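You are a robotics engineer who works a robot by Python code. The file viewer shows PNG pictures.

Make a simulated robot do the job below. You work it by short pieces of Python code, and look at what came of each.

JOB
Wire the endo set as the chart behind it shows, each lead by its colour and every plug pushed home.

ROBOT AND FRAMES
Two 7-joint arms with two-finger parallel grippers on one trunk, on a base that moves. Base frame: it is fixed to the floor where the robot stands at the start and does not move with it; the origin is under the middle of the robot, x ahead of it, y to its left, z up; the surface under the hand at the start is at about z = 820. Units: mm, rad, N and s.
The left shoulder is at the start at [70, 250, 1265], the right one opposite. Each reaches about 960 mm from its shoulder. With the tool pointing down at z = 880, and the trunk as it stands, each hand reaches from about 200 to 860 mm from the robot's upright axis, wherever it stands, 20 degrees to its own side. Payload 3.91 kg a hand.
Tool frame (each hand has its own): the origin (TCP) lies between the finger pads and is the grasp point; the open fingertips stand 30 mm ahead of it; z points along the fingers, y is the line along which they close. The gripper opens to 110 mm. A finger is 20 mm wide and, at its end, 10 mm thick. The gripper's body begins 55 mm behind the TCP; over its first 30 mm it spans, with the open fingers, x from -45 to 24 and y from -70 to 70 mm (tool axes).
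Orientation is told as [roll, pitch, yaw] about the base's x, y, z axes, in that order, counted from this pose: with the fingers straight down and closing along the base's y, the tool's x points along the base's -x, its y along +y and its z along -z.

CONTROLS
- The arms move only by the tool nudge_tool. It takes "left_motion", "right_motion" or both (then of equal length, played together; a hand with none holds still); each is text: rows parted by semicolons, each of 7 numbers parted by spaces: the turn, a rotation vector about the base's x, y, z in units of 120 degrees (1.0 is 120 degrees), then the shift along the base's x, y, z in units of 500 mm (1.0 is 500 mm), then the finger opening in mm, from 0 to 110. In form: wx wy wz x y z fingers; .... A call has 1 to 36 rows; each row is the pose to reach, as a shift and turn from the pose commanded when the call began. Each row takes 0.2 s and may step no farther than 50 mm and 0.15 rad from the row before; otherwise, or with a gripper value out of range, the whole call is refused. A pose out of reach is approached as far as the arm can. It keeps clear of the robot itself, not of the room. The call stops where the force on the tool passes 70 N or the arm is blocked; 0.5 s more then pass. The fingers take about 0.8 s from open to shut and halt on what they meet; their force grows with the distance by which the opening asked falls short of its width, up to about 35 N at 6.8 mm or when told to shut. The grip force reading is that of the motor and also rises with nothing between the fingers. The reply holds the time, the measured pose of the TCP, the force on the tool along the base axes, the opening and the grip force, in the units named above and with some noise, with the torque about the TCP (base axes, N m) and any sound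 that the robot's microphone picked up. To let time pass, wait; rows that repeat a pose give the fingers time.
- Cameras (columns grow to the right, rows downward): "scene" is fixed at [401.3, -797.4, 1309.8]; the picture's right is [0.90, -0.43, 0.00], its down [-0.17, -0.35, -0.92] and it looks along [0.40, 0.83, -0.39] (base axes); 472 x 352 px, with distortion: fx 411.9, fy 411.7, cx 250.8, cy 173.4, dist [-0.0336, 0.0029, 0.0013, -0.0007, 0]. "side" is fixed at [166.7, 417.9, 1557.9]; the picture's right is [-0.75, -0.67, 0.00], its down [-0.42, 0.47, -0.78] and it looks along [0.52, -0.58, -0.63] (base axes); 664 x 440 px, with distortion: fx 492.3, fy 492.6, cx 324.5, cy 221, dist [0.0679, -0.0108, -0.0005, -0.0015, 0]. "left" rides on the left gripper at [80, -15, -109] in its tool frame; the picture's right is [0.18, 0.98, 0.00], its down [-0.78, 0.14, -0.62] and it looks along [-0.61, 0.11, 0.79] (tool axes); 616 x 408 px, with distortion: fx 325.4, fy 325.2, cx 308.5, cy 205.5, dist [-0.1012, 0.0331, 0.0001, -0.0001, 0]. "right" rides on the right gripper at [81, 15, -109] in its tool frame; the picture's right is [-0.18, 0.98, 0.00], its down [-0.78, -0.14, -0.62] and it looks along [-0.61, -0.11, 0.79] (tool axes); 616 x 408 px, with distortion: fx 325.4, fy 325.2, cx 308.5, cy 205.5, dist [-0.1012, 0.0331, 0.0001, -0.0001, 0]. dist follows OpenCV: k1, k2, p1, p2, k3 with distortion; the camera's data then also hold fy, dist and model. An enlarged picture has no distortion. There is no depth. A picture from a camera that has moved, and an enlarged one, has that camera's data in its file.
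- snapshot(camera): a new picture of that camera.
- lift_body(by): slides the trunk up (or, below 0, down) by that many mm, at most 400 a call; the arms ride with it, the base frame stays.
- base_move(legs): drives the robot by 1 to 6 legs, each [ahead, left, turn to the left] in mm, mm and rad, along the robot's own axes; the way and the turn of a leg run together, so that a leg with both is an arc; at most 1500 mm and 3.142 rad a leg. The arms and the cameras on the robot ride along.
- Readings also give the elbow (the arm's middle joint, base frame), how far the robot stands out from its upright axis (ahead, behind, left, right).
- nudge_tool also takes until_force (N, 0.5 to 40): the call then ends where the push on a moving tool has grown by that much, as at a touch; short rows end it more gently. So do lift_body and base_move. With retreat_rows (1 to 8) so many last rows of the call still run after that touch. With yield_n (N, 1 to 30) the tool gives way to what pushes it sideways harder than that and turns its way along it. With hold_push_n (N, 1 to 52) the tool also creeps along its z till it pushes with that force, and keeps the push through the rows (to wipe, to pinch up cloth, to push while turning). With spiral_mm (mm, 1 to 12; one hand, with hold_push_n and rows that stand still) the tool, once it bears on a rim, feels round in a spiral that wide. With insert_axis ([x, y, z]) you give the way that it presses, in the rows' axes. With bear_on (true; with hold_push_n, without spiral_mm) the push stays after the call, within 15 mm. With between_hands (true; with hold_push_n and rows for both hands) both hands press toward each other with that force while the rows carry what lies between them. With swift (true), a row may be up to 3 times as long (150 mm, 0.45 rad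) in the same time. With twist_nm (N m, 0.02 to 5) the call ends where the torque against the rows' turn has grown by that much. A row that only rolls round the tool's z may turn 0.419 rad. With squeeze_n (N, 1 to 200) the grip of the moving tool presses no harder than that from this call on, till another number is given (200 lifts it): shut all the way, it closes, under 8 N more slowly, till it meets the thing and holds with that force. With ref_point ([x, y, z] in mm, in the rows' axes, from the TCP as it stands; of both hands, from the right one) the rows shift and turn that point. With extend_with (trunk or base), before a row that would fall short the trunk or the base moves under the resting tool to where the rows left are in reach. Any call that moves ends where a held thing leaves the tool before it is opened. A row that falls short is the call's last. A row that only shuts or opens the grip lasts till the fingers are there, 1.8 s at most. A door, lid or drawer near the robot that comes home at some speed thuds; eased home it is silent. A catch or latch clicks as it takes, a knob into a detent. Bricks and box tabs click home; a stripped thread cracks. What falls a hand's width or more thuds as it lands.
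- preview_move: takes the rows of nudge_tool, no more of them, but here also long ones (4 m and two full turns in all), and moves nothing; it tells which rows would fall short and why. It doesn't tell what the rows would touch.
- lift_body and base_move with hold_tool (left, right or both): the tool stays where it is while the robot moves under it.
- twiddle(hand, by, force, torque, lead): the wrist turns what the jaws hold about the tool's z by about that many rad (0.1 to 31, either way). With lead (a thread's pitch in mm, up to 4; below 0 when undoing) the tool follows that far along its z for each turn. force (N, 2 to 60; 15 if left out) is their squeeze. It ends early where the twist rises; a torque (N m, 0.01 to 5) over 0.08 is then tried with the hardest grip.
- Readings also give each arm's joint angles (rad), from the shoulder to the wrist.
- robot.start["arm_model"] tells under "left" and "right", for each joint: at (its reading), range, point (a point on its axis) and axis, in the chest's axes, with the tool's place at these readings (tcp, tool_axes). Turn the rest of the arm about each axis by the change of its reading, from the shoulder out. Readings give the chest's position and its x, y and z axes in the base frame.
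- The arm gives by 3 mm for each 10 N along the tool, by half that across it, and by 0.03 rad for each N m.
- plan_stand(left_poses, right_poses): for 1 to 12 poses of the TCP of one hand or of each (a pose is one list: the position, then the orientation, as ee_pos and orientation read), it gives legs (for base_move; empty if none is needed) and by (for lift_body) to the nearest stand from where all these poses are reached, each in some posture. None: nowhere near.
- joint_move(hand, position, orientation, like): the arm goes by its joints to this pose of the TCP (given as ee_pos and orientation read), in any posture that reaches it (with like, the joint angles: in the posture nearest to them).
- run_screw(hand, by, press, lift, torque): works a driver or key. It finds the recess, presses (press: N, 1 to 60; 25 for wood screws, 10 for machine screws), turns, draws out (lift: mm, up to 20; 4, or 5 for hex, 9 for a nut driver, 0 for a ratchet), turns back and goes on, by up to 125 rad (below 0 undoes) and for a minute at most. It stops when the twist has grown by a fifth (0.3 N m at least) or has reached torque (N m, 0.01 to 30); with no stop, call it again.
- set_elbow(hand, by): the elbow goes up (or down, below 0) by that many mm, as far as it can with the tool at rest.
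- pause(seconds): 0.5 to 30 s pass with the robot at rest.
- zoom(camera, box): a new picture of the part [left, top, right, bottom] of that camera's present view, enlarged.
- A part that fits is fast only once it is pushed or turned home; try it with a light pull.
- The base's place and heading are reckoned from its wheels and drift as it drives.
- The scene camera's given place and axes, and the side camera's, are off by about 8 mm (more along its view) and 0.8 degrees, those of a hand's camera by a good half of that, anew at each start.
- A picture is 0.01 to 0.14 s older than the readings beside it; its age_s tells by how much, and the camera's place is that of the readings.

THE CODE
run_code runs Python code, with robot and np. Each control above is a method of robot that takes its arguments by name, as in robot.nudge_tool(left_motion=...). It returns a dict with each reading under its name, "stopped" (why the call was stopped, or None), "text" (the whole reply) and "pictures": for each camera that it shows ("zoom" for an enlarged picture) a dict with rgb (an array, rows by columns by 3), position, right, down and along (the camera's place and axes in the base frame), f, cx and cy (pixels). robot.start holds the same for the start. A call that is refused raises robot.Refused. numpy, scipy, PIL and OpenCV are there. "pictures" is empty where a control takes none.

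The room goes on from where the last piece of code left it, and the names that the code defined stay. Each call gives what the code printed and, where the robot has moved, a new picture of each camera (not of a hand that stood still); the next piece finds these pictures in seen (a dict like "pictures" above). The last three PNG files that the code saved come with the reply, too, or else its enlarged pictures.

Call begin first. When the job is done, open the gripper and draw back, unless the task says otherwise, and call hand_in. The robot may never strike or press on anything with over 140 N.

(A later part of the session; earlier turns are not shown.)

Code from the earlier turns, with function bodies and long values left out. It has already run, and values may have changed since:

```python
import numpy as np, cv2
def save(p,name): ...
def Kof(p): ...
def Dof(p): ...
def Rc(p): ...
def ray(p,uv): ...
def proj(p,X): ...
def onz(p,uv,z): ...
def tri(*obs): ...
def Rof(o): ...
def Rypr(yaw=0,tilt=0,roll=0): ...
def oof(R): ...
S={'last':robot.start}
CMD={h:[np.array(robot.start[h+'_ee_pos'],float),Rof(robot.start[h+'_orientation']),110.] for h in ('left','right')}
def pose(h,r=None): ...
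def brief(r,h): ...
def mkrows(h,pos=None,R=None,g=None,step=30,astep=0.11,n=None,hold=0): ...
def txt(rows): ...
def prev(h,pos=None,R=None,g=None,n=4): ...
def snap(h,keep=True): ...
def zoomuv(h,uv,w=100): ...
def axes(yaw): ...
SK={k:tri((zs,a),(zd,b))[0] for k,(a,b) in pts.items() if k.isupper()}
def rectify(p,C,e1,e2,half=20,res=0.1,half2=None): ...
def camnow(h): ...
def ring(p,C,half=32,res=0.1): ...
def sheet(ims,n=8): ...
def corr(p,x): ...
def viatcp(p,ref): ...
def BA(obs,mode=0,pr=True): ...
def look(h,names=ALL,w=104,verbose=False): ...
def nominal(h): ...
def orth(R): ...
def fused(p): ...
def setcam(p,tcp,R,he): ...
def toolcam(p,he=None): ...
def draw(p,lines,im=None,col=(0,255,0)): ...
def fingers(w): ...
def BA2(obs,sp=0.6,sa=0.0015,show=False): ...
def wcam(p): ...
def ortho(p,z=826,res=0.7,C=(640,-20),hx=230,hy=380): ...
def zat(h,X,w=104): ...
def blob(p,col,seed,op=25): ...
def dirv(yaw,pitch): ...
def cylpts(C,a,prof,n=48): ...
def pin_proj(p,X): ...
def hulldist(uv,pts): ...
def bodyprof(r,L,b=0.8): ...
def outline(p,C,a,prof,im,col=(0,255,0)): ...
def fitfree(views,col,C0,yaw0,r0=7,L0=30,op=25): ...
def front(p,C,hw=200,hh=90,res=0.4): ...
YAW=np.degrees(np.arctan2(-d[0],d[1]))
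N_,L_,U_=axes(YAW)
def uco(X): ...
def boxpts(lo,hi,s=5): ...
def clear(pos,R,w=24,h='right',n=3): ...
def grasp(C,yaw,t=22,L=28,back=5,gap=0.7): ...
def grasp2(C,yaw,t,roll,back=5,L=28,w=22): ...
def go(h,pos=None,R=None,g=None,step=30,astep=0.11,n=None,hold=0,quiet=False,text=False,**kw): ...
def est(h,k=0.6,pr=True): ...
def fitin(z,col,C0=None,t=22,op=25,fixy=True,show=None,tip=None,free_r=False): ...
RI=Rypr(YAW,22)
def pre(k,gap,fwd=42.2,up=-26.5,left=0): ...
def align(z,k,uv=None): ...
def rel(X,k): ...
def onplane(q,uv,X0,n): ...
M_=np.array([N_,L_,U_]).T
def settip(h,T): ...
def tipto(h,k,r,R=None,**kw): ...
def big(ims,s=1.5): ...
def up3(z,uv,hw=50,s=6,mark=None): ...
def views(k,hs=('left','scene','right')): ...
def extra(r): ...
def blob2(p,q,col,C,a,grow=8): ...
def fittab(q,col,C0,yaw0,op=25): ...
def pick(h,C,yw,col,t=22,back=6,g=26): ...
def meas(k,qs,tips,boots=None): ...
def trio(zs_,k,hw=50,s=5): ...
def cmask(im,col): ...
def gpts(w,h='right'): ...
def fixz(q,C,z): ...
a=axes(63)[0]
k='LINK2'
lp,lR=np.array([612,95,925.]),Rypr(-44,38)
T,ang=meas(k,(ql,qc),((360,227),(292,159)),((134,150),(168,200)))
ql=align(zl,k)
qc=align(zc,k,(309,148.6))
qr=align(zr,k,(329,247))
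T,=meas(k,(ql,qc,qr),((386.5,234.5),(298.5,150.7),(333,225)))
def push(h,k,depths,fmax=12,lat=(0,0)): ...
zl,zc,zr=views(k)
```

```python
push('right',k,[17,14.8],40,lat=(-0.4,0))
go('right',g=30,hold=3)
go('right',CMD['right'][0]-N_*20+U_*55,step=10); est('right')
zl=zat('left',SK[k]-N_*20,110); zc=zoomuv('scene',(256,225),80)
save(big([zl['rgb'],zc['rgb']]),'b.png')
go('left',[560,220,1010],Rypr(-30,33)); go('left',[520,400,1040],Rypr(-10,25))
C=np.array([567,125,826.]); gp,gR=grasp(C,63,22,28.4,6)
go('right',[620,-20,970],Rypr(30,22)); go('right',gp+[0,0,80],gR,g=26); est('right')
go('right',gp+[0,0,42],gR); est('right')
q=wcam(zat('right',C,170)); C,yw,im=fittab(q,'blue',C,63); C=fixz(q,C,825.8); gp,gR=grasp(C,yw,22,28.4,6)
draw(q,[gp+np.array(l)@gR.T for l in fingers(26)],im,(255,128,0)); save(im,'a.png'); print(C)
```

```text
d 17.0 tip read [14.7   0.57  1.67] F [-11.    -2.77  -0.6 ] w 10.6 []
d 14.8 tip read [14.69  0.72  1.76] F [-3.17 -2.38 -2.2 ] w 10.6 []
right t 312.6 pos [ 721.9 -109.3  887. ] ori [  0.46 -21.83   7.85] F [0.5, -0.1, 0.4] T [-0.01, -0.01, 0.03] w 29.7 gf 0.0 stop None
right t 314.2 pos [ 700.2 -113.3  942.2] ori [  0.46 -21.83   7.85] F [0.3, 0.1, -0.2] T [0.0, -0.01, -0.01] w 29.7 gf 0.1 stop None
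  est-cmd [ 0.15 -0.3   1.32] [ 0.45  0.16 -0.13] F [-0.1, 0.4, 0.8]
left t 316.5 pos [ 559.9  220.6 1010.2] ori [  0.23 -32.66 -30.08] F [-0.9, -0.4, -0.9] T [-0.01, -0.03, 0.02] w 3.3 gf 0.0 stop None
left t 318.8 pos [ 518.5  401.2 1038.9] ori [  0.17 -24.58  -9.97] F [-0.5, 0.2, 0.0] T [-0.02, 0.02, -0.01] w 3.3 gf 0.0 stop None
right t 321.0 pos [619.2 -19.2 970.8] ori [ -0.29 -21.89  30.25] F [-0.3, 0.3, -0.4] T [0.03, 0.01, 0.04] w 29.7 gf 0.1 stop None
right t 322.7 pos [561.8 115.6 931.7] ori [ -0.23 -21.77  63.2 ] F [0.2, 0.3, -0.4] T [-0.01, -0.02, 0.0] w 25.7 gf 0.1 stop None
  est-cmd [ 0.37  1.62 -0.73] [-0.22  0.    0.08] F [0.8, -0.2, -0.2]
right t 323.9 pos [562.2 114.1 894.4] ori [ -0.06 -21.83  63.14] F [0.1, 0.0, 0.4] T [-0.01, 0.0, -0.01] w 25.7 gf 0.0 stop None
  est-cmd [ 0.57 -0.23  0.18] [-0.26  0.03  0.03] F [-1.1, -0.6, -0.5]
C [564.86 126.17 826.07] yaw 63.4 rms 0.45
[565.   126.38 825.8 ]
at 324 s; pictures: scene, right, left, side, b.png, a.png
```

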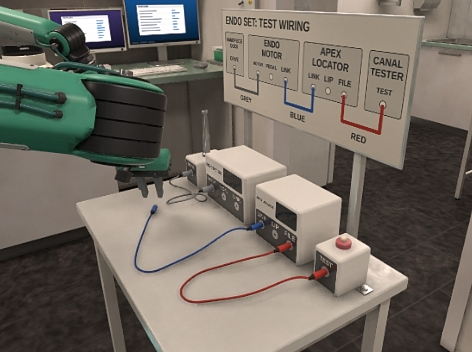

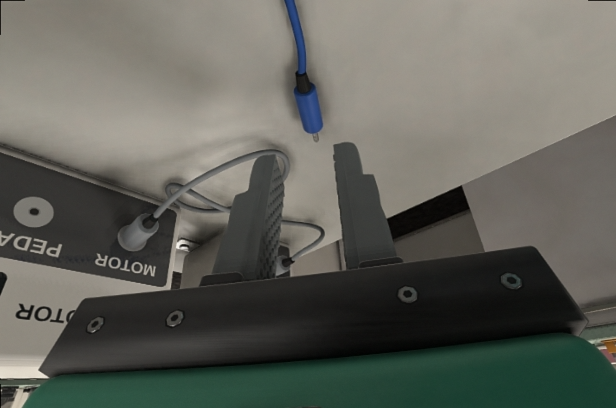

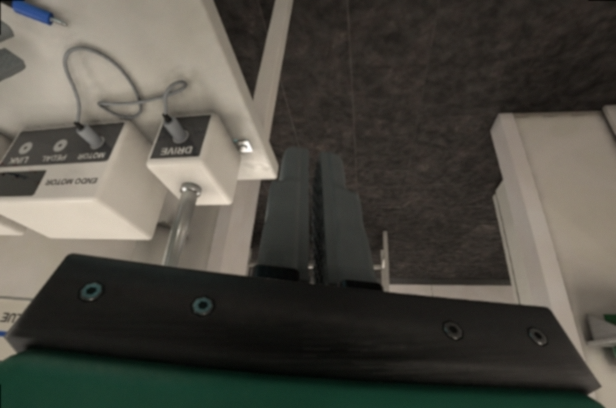

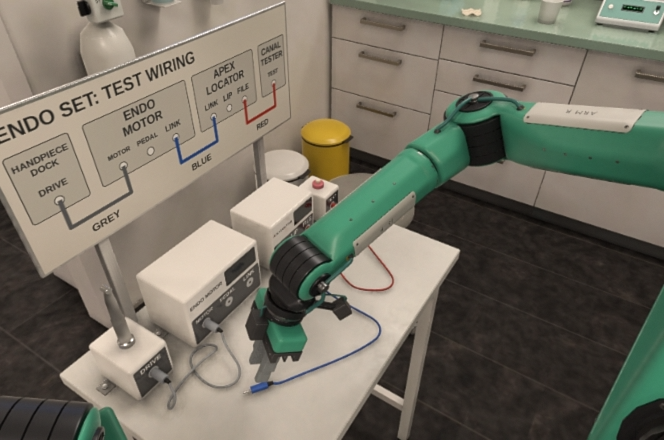

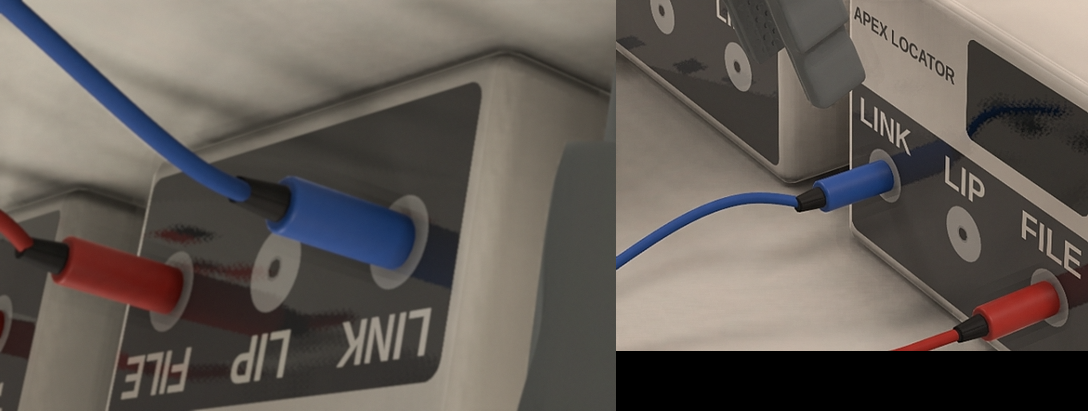

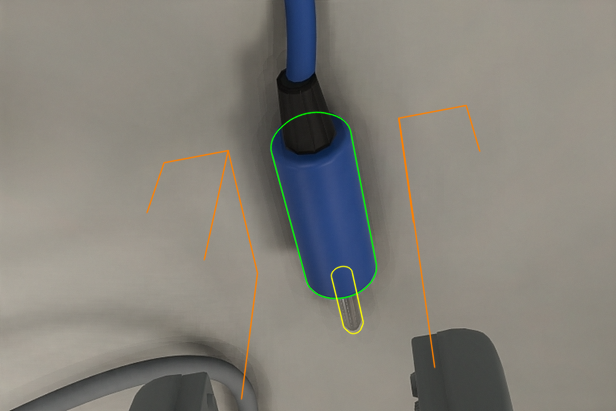

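```python
k='LINK1'
if pick('right',C,yw,'blue',g=26):
    z0=zoomuv('right',(305,170),104)
    go('right',CMD['right'][0]-a*10+[0,0,55],step=10)
    go('right',[625,30,915],Rypr(30,22),step=15,astep=0.08)
    go('right',pre(k,22,41,-25.5),RI,step=12,astep=0.08); est('right')
    z1=zoomuv('right',(305,170),104); save(big([z0['rgb'],z1['rgb']]),'b.png')
    lp,lR=np.array([600,195,928.]),Rypr(-42,38)
    print(clear(lp,lR,4,'left')); prev('left',lp,lR)
    go('left',[570,270,990],Rypr(-30,33)); go('left',lp,lR); est('left')
    zl=zat('left',SK[k]-N_*35,120); zc=zoomuv('scene',proj(robot.start['pictures']['scene'],SK[k]-N_*35),80)
    save(big([zl['rgb'],zc['rgb']]),'a.png')
```

```text
clear [(95.0, 'body1', 'motor'), (95.4, 'body2', 'motor'), (120.4, 'fing', 'motor')]
  est-cmd [-0.53 -0.89  0.09] [ 0.17 -0.16  0.06] F [-0.1, 0.2, 0.0]
NOTE: resync stopped in row 9 (right hand): the force on the tool changed by as much as was asked; the commanded pose now lies on the row's line, as far along as the tool got
touch True [ 1.92 -0.08 -0.56]
[0.7, -0.4, 0.6]
right t 332.1 pos [560.3 115.9 852.1] ori [  0.06 -22.12  63.48] F [0.0, -0.1, -0.7] T [0.01, 0.0, -0.02] w 10.8 gf 34.9 stop None
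right t 333.8 pos [556.4 106.3 907.8] ori [  0.06 -22.12  63.48] F [-0.1, 0.3, -0.1] T [0.04, 0.0, 0.02] w 10.8 gf 36.0 stop None
right t 335.8 pos [623.2  31.  914.6] ori [ -0.29 -22.17  29.97] F [1.0, -0.6, -0.5] T [-0.03, 0.0, -0.05] w 10.8 gf 35.8 stop None
right t 337.5 pos [667.4 -13.5 885.4] ori [ -0.29 -22.     8.37] F [-0.2, -0.2, 1.2] T [0.01, 0.02, 0.03] w 10.8 gf 35.0 stop None
  est-cmd [-1.8  -1.05  0.7 ] [-0.23 -0.01  0.16] F [0.1, 0.2, 0.2]
[(72.8, 'body1', 'piece'), (75.6, 'fing', 'dock'), (79.4, 'body2', 'piece')]
every row is in reach
left t 339.4 pos [566.8 270.9 990.5] ori [  0.23 -32.49 -29.68] F [0.5, -0.3, -0.2] T [0.02, 0.0, -0.03] w 3.3 gf 0.1 stop None
left t 340.7 pos [597.1 195.2 928.8] ori [  0.29 -37.53 -41.88] F [0.6, -0.8, -0.1] T [0.01, 0.0, 0.0] w 3.3 gf 0.0 stop None
  est-cmd [-2.55 -0.43 -0.12] [0.45 0.23 0.25] F [-0.2, 0.1, 0.3]
at 341 s; pictures: scene, right, left, side, b.png, a.png
```

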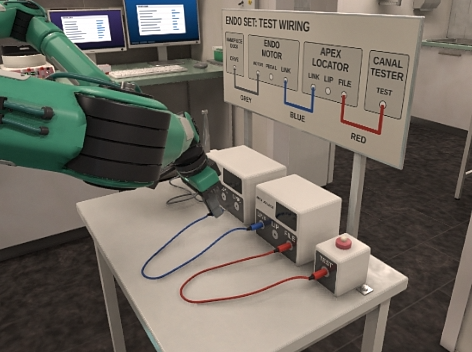

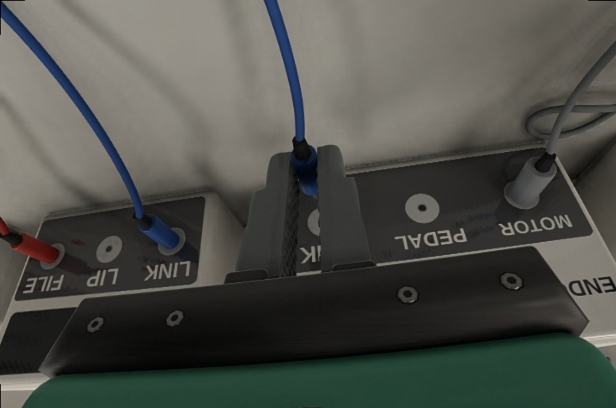

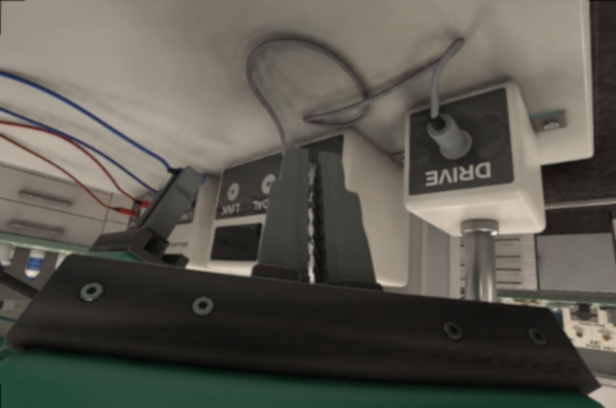

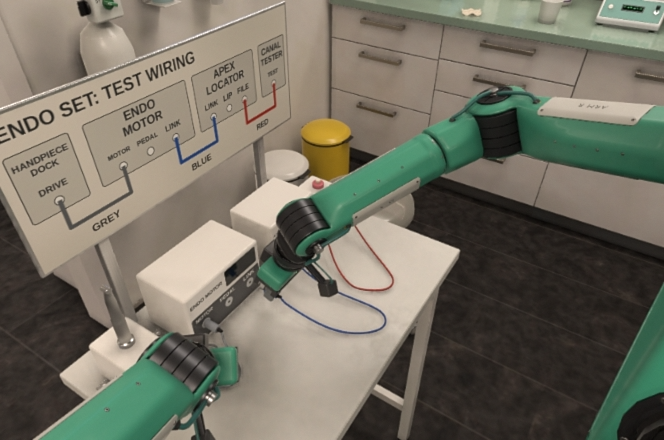

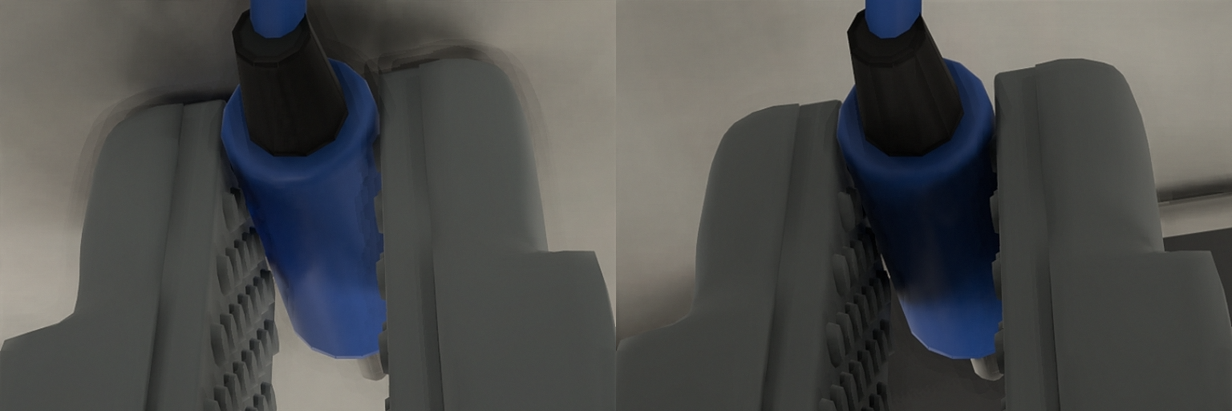

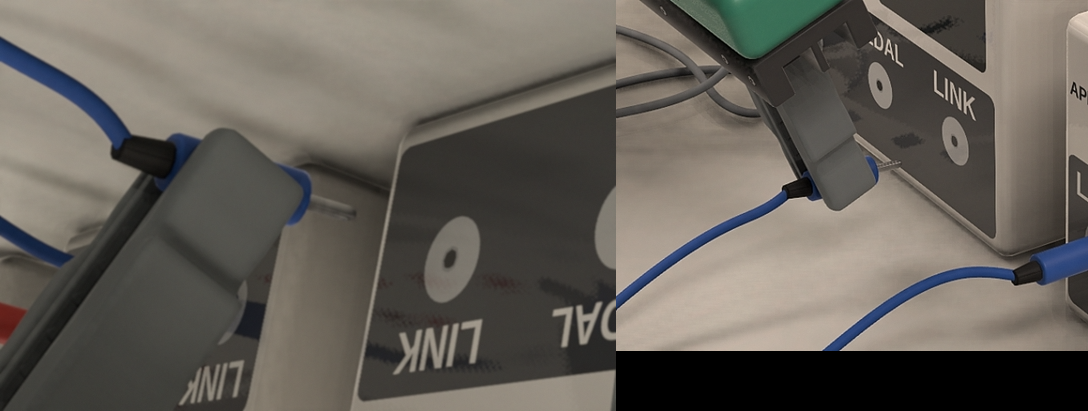

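```python
ql=align(zl,k); qc=align(zc,k,(339,141))
T,ang=meas(k,(ql,qc),((357,215),(285,165)),((118,148),(168,191)))
settip('right',T); tl=22-np.clip(ang[1],-5,3)
tipto('right',k,[-4.5,-0.5,0],Rypr(YAW,tl),step=5); S['last']=robot.pause(seconds=0.5)
print(clear(SK[k]+N_*14-CMD['right'][1]@S['tip'],CMD['right'][1],12))
SOFF=np.array([339,141])-proj(zc,SK[k])
zl,zc,_=views(k); zr=zoomuv('right',(312,195),104)
save(big([zl['rgb'],zc['rgb']]),'b.png'); save(trio((zl,zc,zr),k,50,5),'a.png')
```

```text
ring left [451.2  258.79] sc 0.93 rad 10.25 e 0.05 shift [ 0.23 -1.61 -0.27]
tip [-25.15  -0.36  -2.75] [0.56 0.56]
boot [-77.27  -0.17   1.05] [0.42 0.42] len 52.26287769262013 yaw,pitch [-0.2  -4.17]
right t 342.4 pos [686.5 -12.1 885.7] ori [  0.   -25.9    8.08] F [-0.4, -0.4, -0.4] T [-0.01, 0.0, -0.02] w 10.8 gf 35.3 stop None
[(4.8, 'fing', 'motor'), (14.3, 'body1', 'motor'), (24.8, 'body1', 'apex')]
at 343 s; pictures: scene, right, side, b.png, a.png
```

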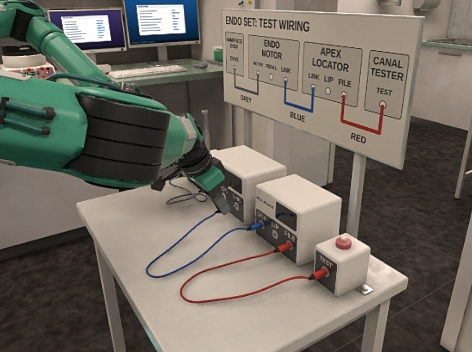

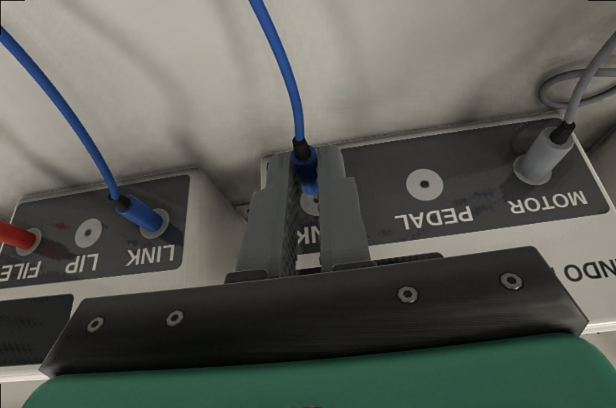

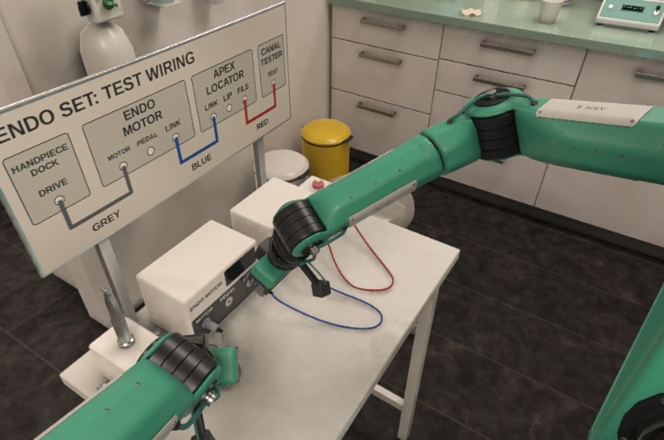

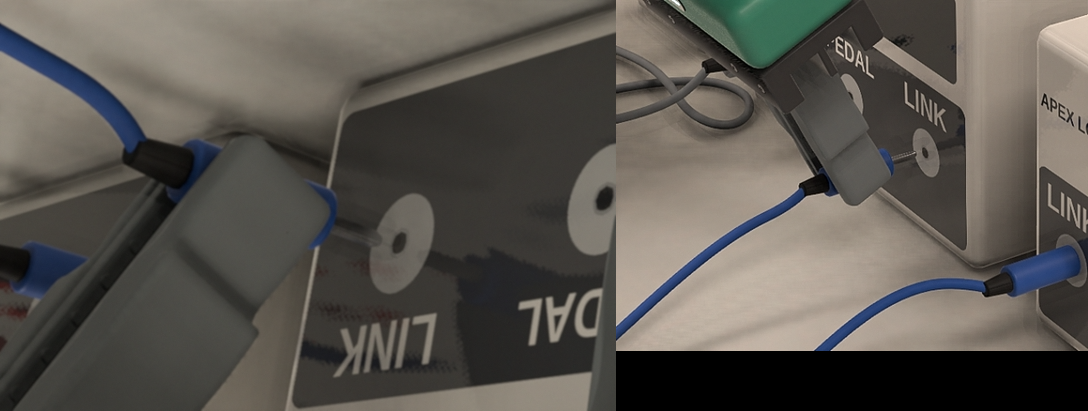

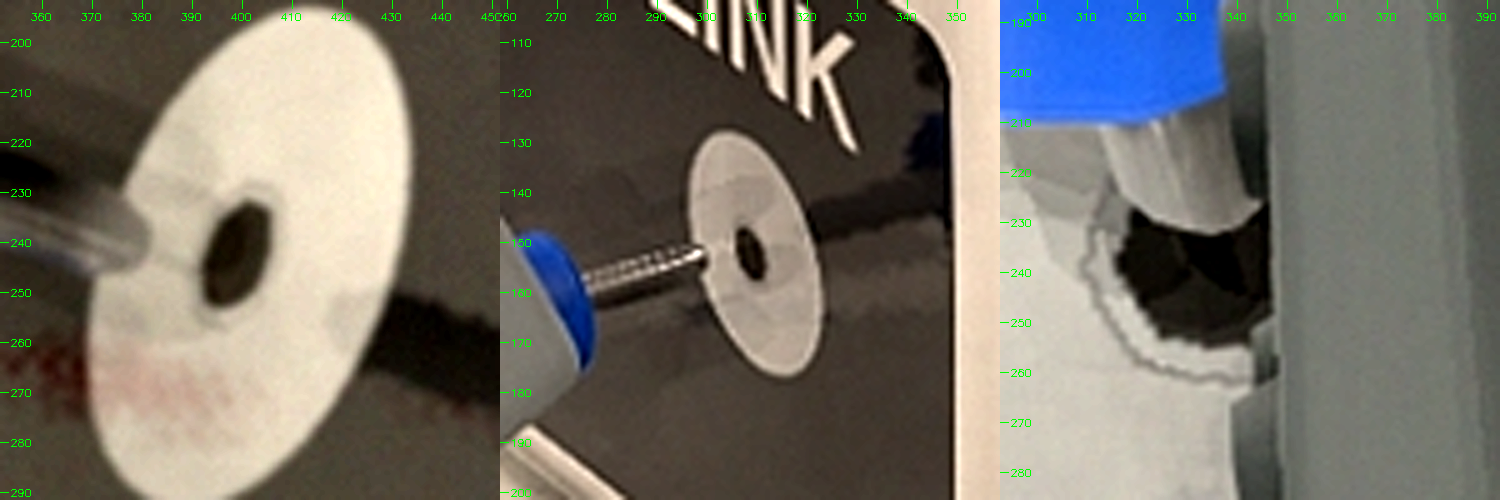

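```python
ql=align(zl,k); qc=align(zc,k,(309.8,152.2)); qr=align(zr,k,(336,237.5))
T,=meas(k,(ql,qc,qr),((372.5,236.5),(296,154.7),(334,215)))
Bt,e=tri((ql,(129,155)),(qc,(187,186))); print('boot',rel(Bt,k),e)
settip('right',T+N_*1.75)
if push('right',k,[-1.5,1,3,5,8],7)==8: push('right',k,[11,13,15,16.5,18,19.5,21],17)
zl,zc,zr=views(k); save(big([zl['rgb'],zc['rgb'],zr['rgb']]),'a.png')
```

```text
ring left [400.79 242.9 ] sc 0.90 rad 10.17 e 0.03 shift [ 0.06 -0.4   0.05]
tip [-6.42  0.37  0.75] [0.21 0.22 0.3 ]
boot [-56.43  -0.19   1.41] [0.11 0.11]
d -1.5 tip read [-1.67  1.22 -0.31] F [-0.38  1.57  0.  ] w 10.8 []
d 1.0 tip read [ 1.17  0.62 -0.41] F [-0.49  0.07  0.5 ] w 10.8 []
d 3.0 tip read [ 1.49  1.61 -0.7 ] F [-1.63 -1.49 -0.2 ] w 10.8 []
d 5.0 tip read [ 4.03  1.61 -0.89] F [-3.62 -2.01  0.2 ] w 10.8 []
d 8.0 tip read [ 6.36  0.92 -0.46] F [-4.74 -1.34  0.4 ] w 10.8 []
d 11.0 tip read [ 8.63  1.6  -0.04] F [-7.99 -0.78  1.4 ] w 10.8 []
d 13.0 tip read [8.14 1.36 0.08] F [-10.68  -1.2    0.6 ] w 10.8 []
d 15.0 tip read [12.27  1.59  0.06] F [-8.26 -0.54  0.1 ] w 10.8 ['heard: snap']
d 16.5 tip read [12.26  1.88 -0.22] F [-8.97  0.17  0.3 ] w 10.8 []
d 18.0 tip read [12.7   2.02 -0.3 ] F [-12.05  -0.2    1.2 ] w 10.8 []
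d 19.5 tip read [13.11  0.55  0.54] F [-16.59  -0.87   1.5 ] w 10.8 []
NOTE: resync None
d 21.0 tip read [13.15  0.55  0.52] F [-19.36  -2.59   3.  ] w 10.8 []
at 354 s; pictures: scene, right, side, a.png
```

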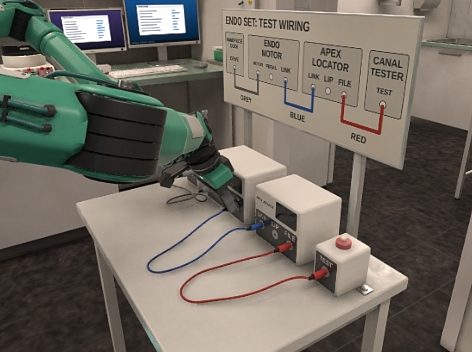

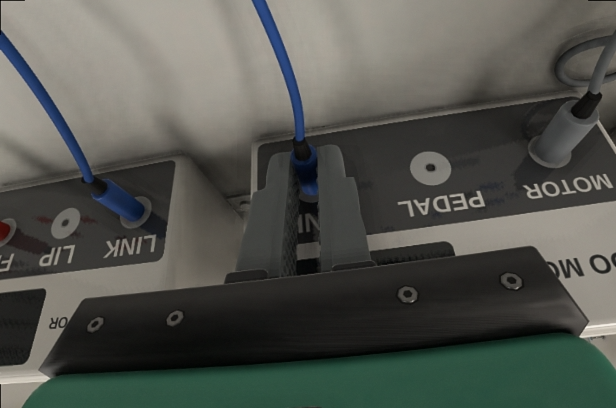

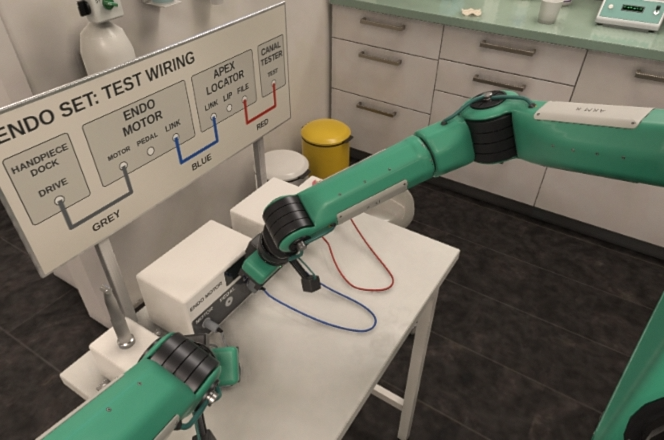

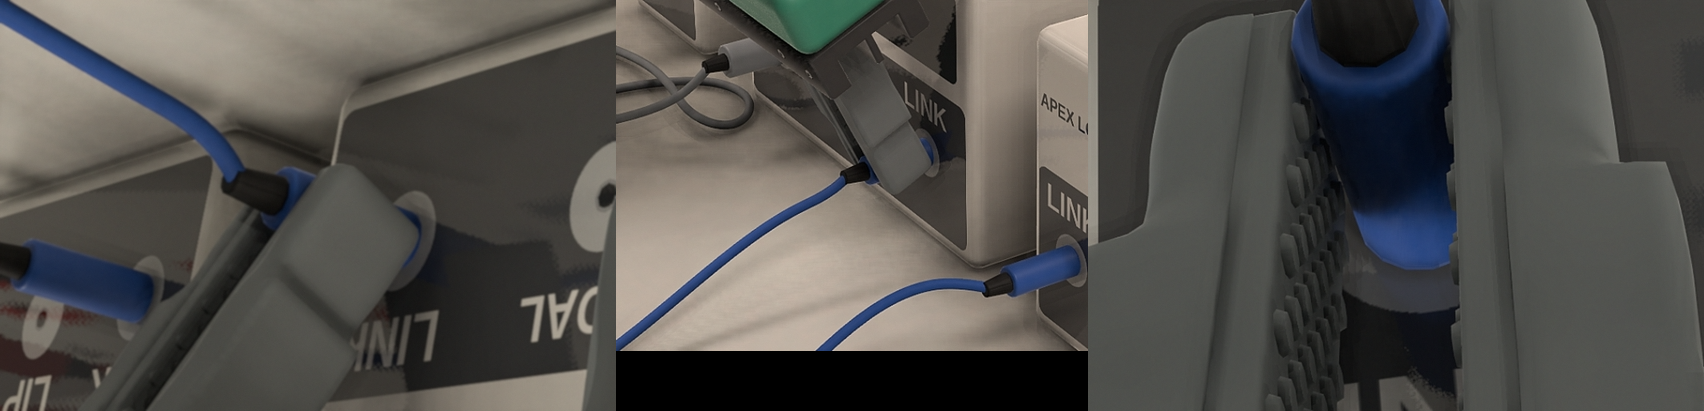

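```python
push('right',k,[17,14.5],40,lat=(-0.3,0))
go('right',g=30,hold=3)
go('right',CMD['right'][0]-N_*20+U_*55,step=10); est('right')
go('left',[560,270,1010],Rypr(-30,33)); go('left',[480,380,1080],Rypr(0,15),g=110)
ims=[]
go('right',[660,-20,1010],Rypr(-20,15),g=100)
for names,c in ((['LINK1'],'LINK1'),(['LINK2'],'LINK2'),(['FILE'],'FILE'),(['TEST'],'TEST')):
    pos=SK[c]-N_*25+L_*35; pos[2]=1005; R=Rypr(YAW-90,8)
    cl=clear(pos,R,100,n=1); print(c,cl)
    if cl[0][0]>20:
        go('right',pos,R,quiet=True); S['last']=robot.pause(seconds=0.5)
        ims.append(zat('right',SK[c]-N_*12,104)['rgb'])
save(sheet(ims,2),'a.png')
```

```text
d 17.0 tip read [13.17  0.55  0.62] F [-9.87  0.9   2.1 ] w 10.8 []
d 14.5 tip read [13.11  0.42  0.6 ] F [-3.66  0.52 -0.3 ] w 10.8 []
right t 357.8 pos [704.8  -9.1 885.2] ori [  0.11 -25.61   8.37] F [-0.4, -0.2, 0.4] T [0.01, -0.03, -0.01] w 29.9 gf 0.0 stop None
right t 359.4 pos [685.5 -11.4 937.8] ori [  0.06 -26.18   8.14] F [0.2, 1.1, -0.8] T [0.0, 0.01, -0.03] w 29.9 gf 0.0 stop None
  est-cmd [-0.15  0.59 -1.37] [ 0.08 -0.    0.07] F [-1.1, 0.2, -0.7]
left t 361.1 pos [ 560.2  270.1 1011.4] ori [  0.34 -32.66 -30.14] F [-1.1, 0.8, -0.5] T [-0.02, -0.01, 0.02] w 3.3 gf 0.1 stop None
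left t 362.8 pos [ 479.7  379.8 1080.5] ori [  0.29 -14.78  -0.17] F [0.4, -0.1, 0.2] T [0.03, 0.02, 0.0] w 109.5 gf 0.0 stop None
right t 364.3 pos [ 658.9  -19.5 1010.8] ori [  0.   -15.07 -20.23] F [0.2, 0.0, 0.0] T [-0.04, 0.0, -0.01] w 99.6 gf 0.0 stop None
LINK1 [(28.9, 'fing', 'motor')]
LINK2 [(30.9, 'fing', 'apex')]
FILE [(28.9, 'fing', 'apex')]
TEST [(44.9, 'fing', 'apex')]
at 373 s; pictures: scene, right, left, side, a.png
```

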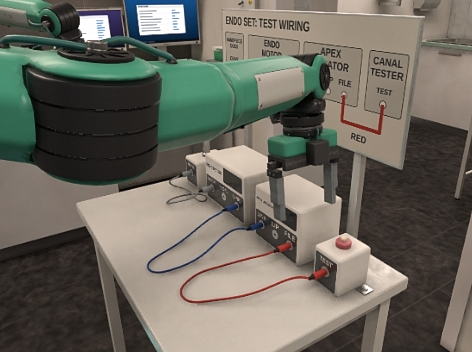

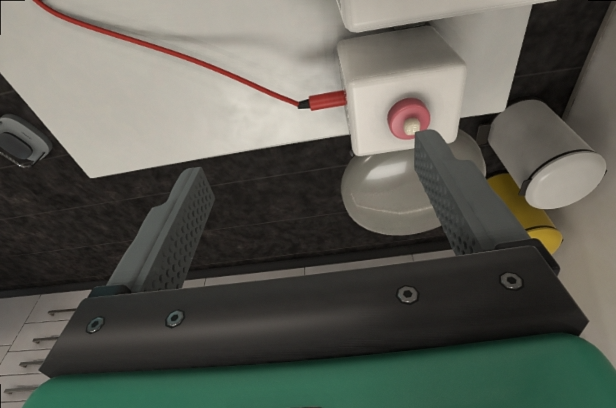

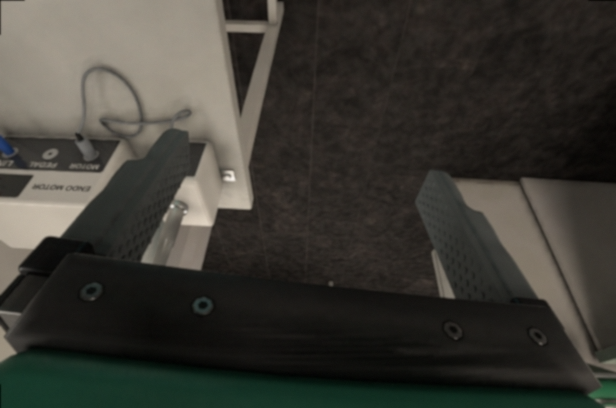

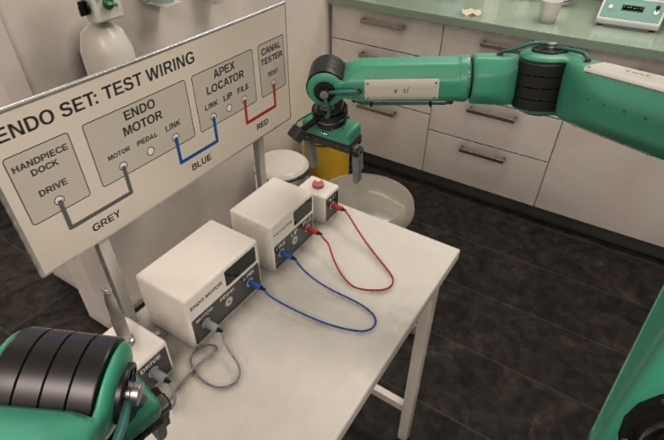

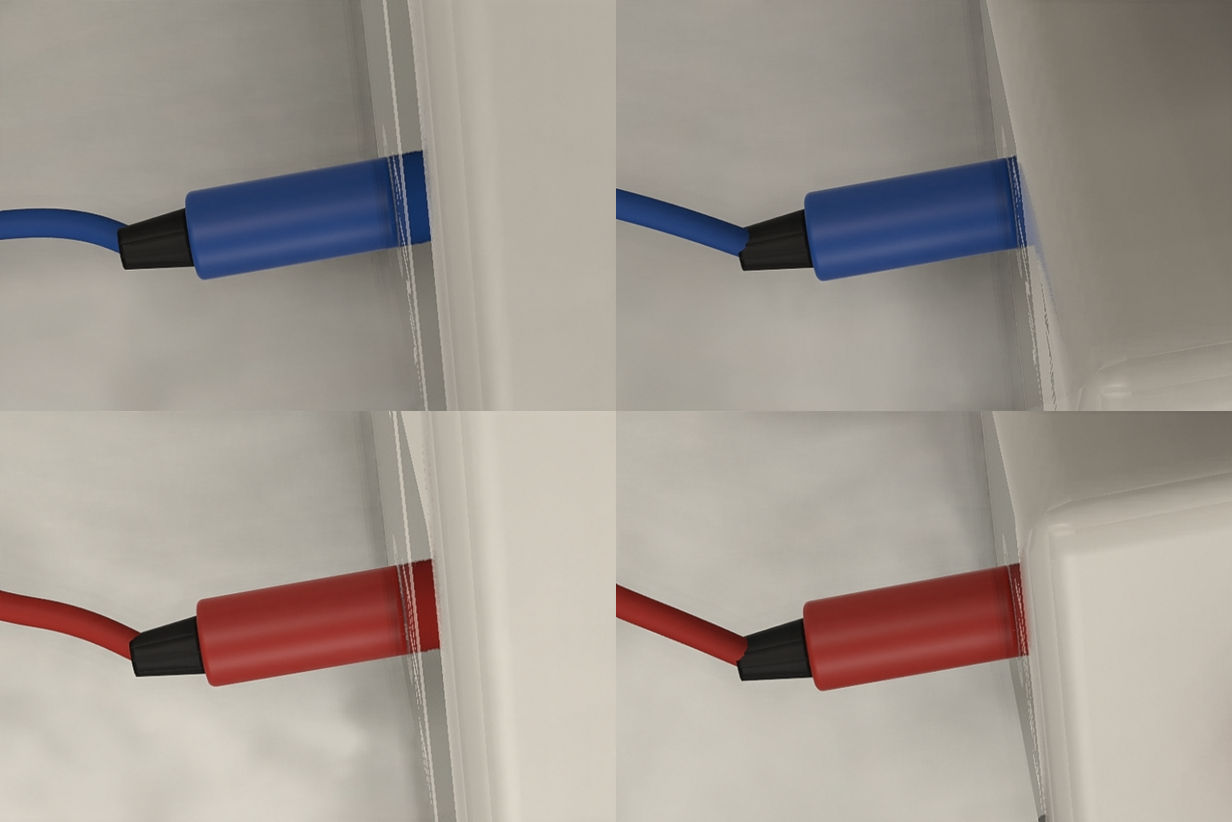

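```python
ims=[]
go('left',[430,440,1100],Rypr(0,5))
go('right',[680,-100,1110],Rypr(YAW-80,8))
for c in ('MOTOR','DRIVE'):
    pos=SK[c]-N_*40+L_*20; pos[2]=1120; R=Rypr(YAW-80,5)
    cl=clear(pos,R,100,n=1); print(c,cl); r=prev('right',pos,R)
    if cl[0][0]>20 and 'every row is in reach' in r['text']:
        go('right',pos,R); S['last']=robot.pause(seconds=0.5)
        ims.append(zat('right',SK[c]-N_*12,104)['rgb'])
save(big(ims),'a.png')
```

```text
left t 373.7 pos [ 429.1  439.3 1100.9] ori [ 0.11 -4.93 -0.34] F [0.7, -0.4, -0.1] T [-0.01, 0.02, 0.0] w 109.5 gf 0.0 stop None
right t 375.8 pos [ 679.3  -99.9 1111.2] ori [  0.06  -8.08 -71.91] F [0.1, -0.1, -0.1] T [-0.03, 0.03, 0.02] w 99.6 gf 0.0 stop None
MOTOR [(74.1, 'fing', 'piece')]
every row is in reach
right t 378.5 pos [ 672.5  130.5 1121.1] ori [ -0.23  -5.21 -72.14] F [-0.1, -0.3, -0.1] T [0.0, 0.01, -0.01] w 99.6 gf 0.1 stop None
DRIVE [(31.2, 'fing', 'piece')]
right hand would fall short: row 3, 4 (row 3: joint 2 at its end (1 is at the shoulder); short by 13.0 mm and 0.0 rad; no clear posture reaches the last pose from here; it does with the base 100.0 mm ahead and 0.0 to the left; it does with the tool turned by [0.471, -0.244, 0.035] rad about the base axes; with extend_with the robot looks for a place from which the rows are in reach)
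at 379 s; pictures: scene, right, left, side, a.png
```

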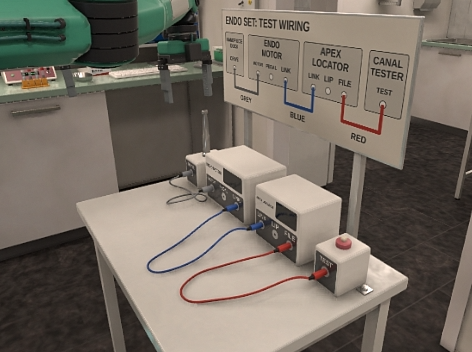

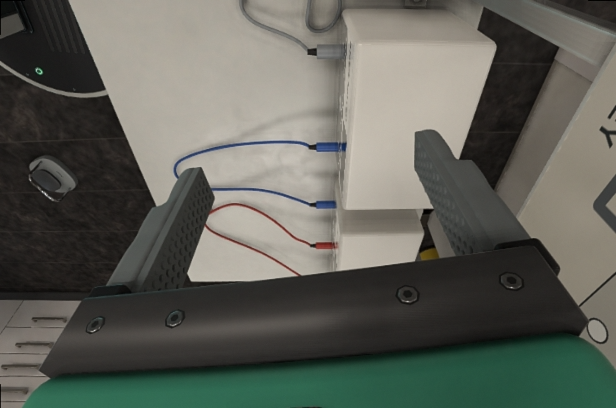

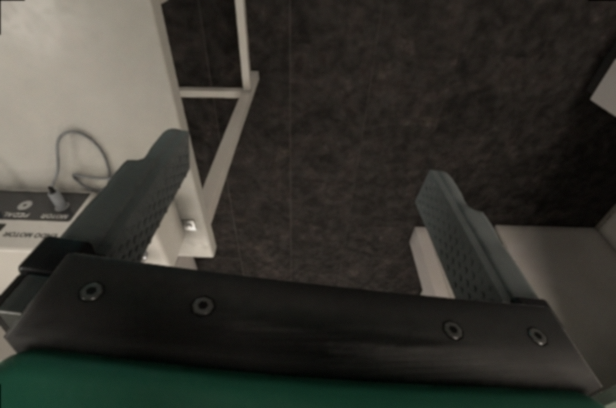

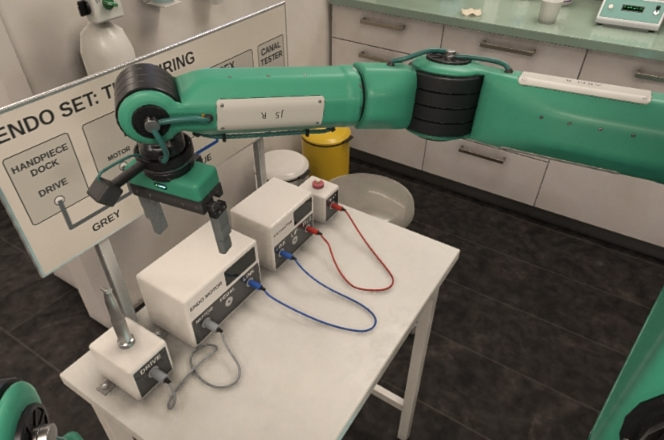

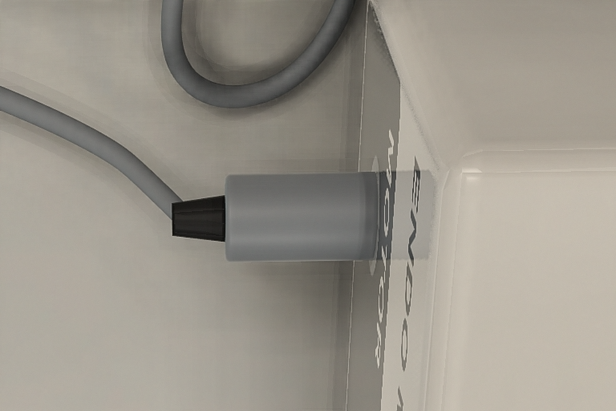

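```python
pos=np.array([655,190,1120.]); R=Rypr(YAW-80,-8); print(clear(pos,R,100,n=1)); r=prev('right',pos,R)
if 'every row is in reach' in r['text']:
    go('right',pos,R); S['last']=robot.pause(seconds=0.5); save(zat('right',SK['DRIVE']-N_*12,104),'a.png')
go('right',[580,-20,1140],Rypr(-35,0),g=110); go('right',[470,-300,1140],Rypr(0,0))
r=robot.pause(seconds=3); print(extra(r))
save(robot.zoom(camera='side',box=[80,170,420,420])['pictures']['zoom'],'b.png')
save(robot.zoom(camera='scene',box=[130,130,400,320])['pictures']['zoom'],'c.png')
```

```text
[(31.4, 'fing', 'piece')]
every row is in reach
right t 380.1 pos [ 654.8  191.2 1120.6] ori [ -0.11   7.79 -72.14] F [0.0, -0.7, -0.1] T [-0.03, -0.01, -0.03] w 99.6 gf 0.0 stop None
right t 383.2 pos [ 579.4  -21.  1141.1] ori [  0.06   0.06 -35.18] F [0.2, 0.0, -0.7] T [0.01, 0.01, -0.02] w 109.8 gf 0.1 stop None
right t 386.0 pos [ 469.4 -299.6 1140.6] ori [-0.29  0.11  0.  ] F [0.2, -0.2, 0.4] T [-0.02, 0.03, 0.0] w 109.8 gf 0.1 stop None
[]
at 389 s; pictures: scene, right, side, a.png, b.png, c.png
```

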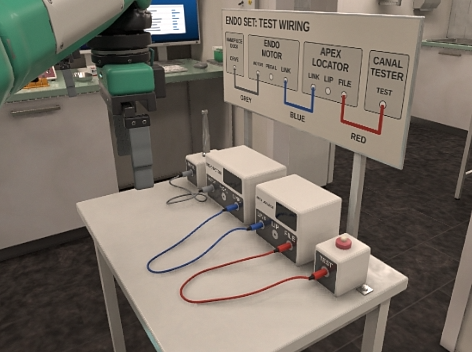

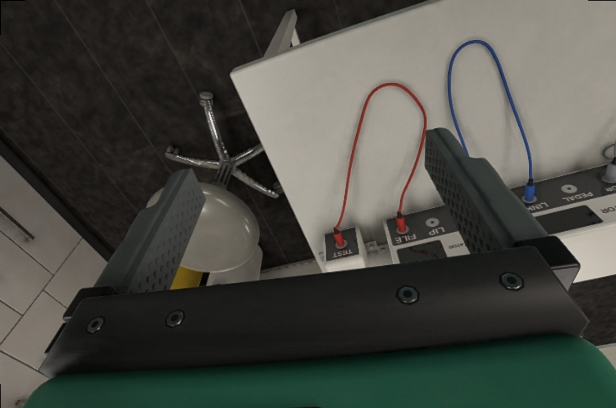

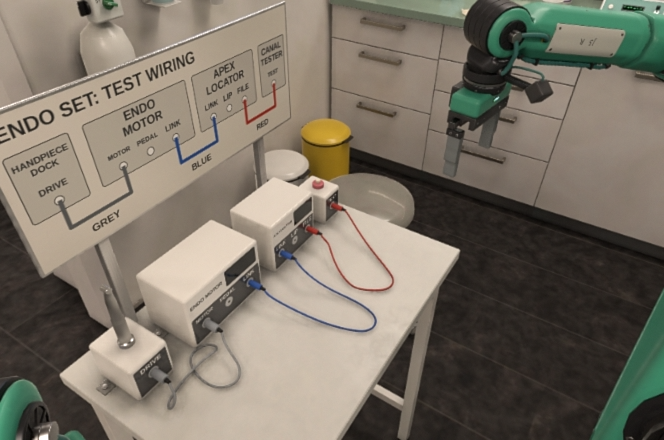

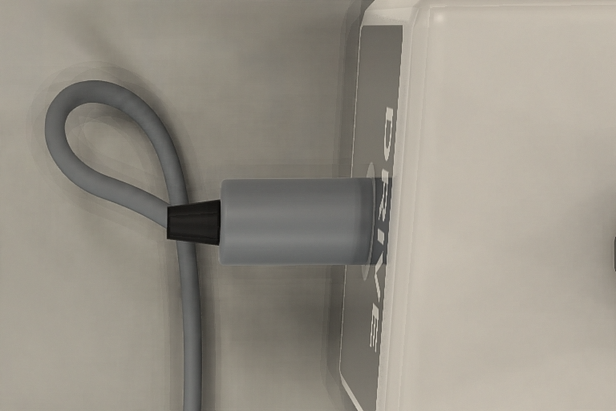

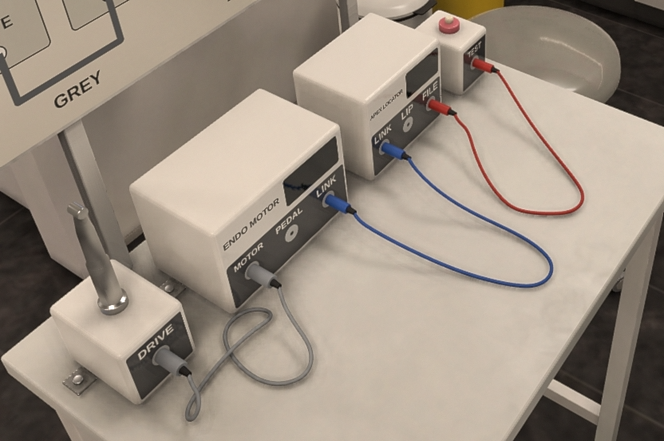

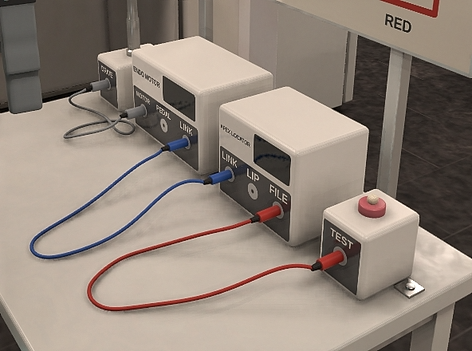

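Request:
hand_in()

```text
Handed in.
```

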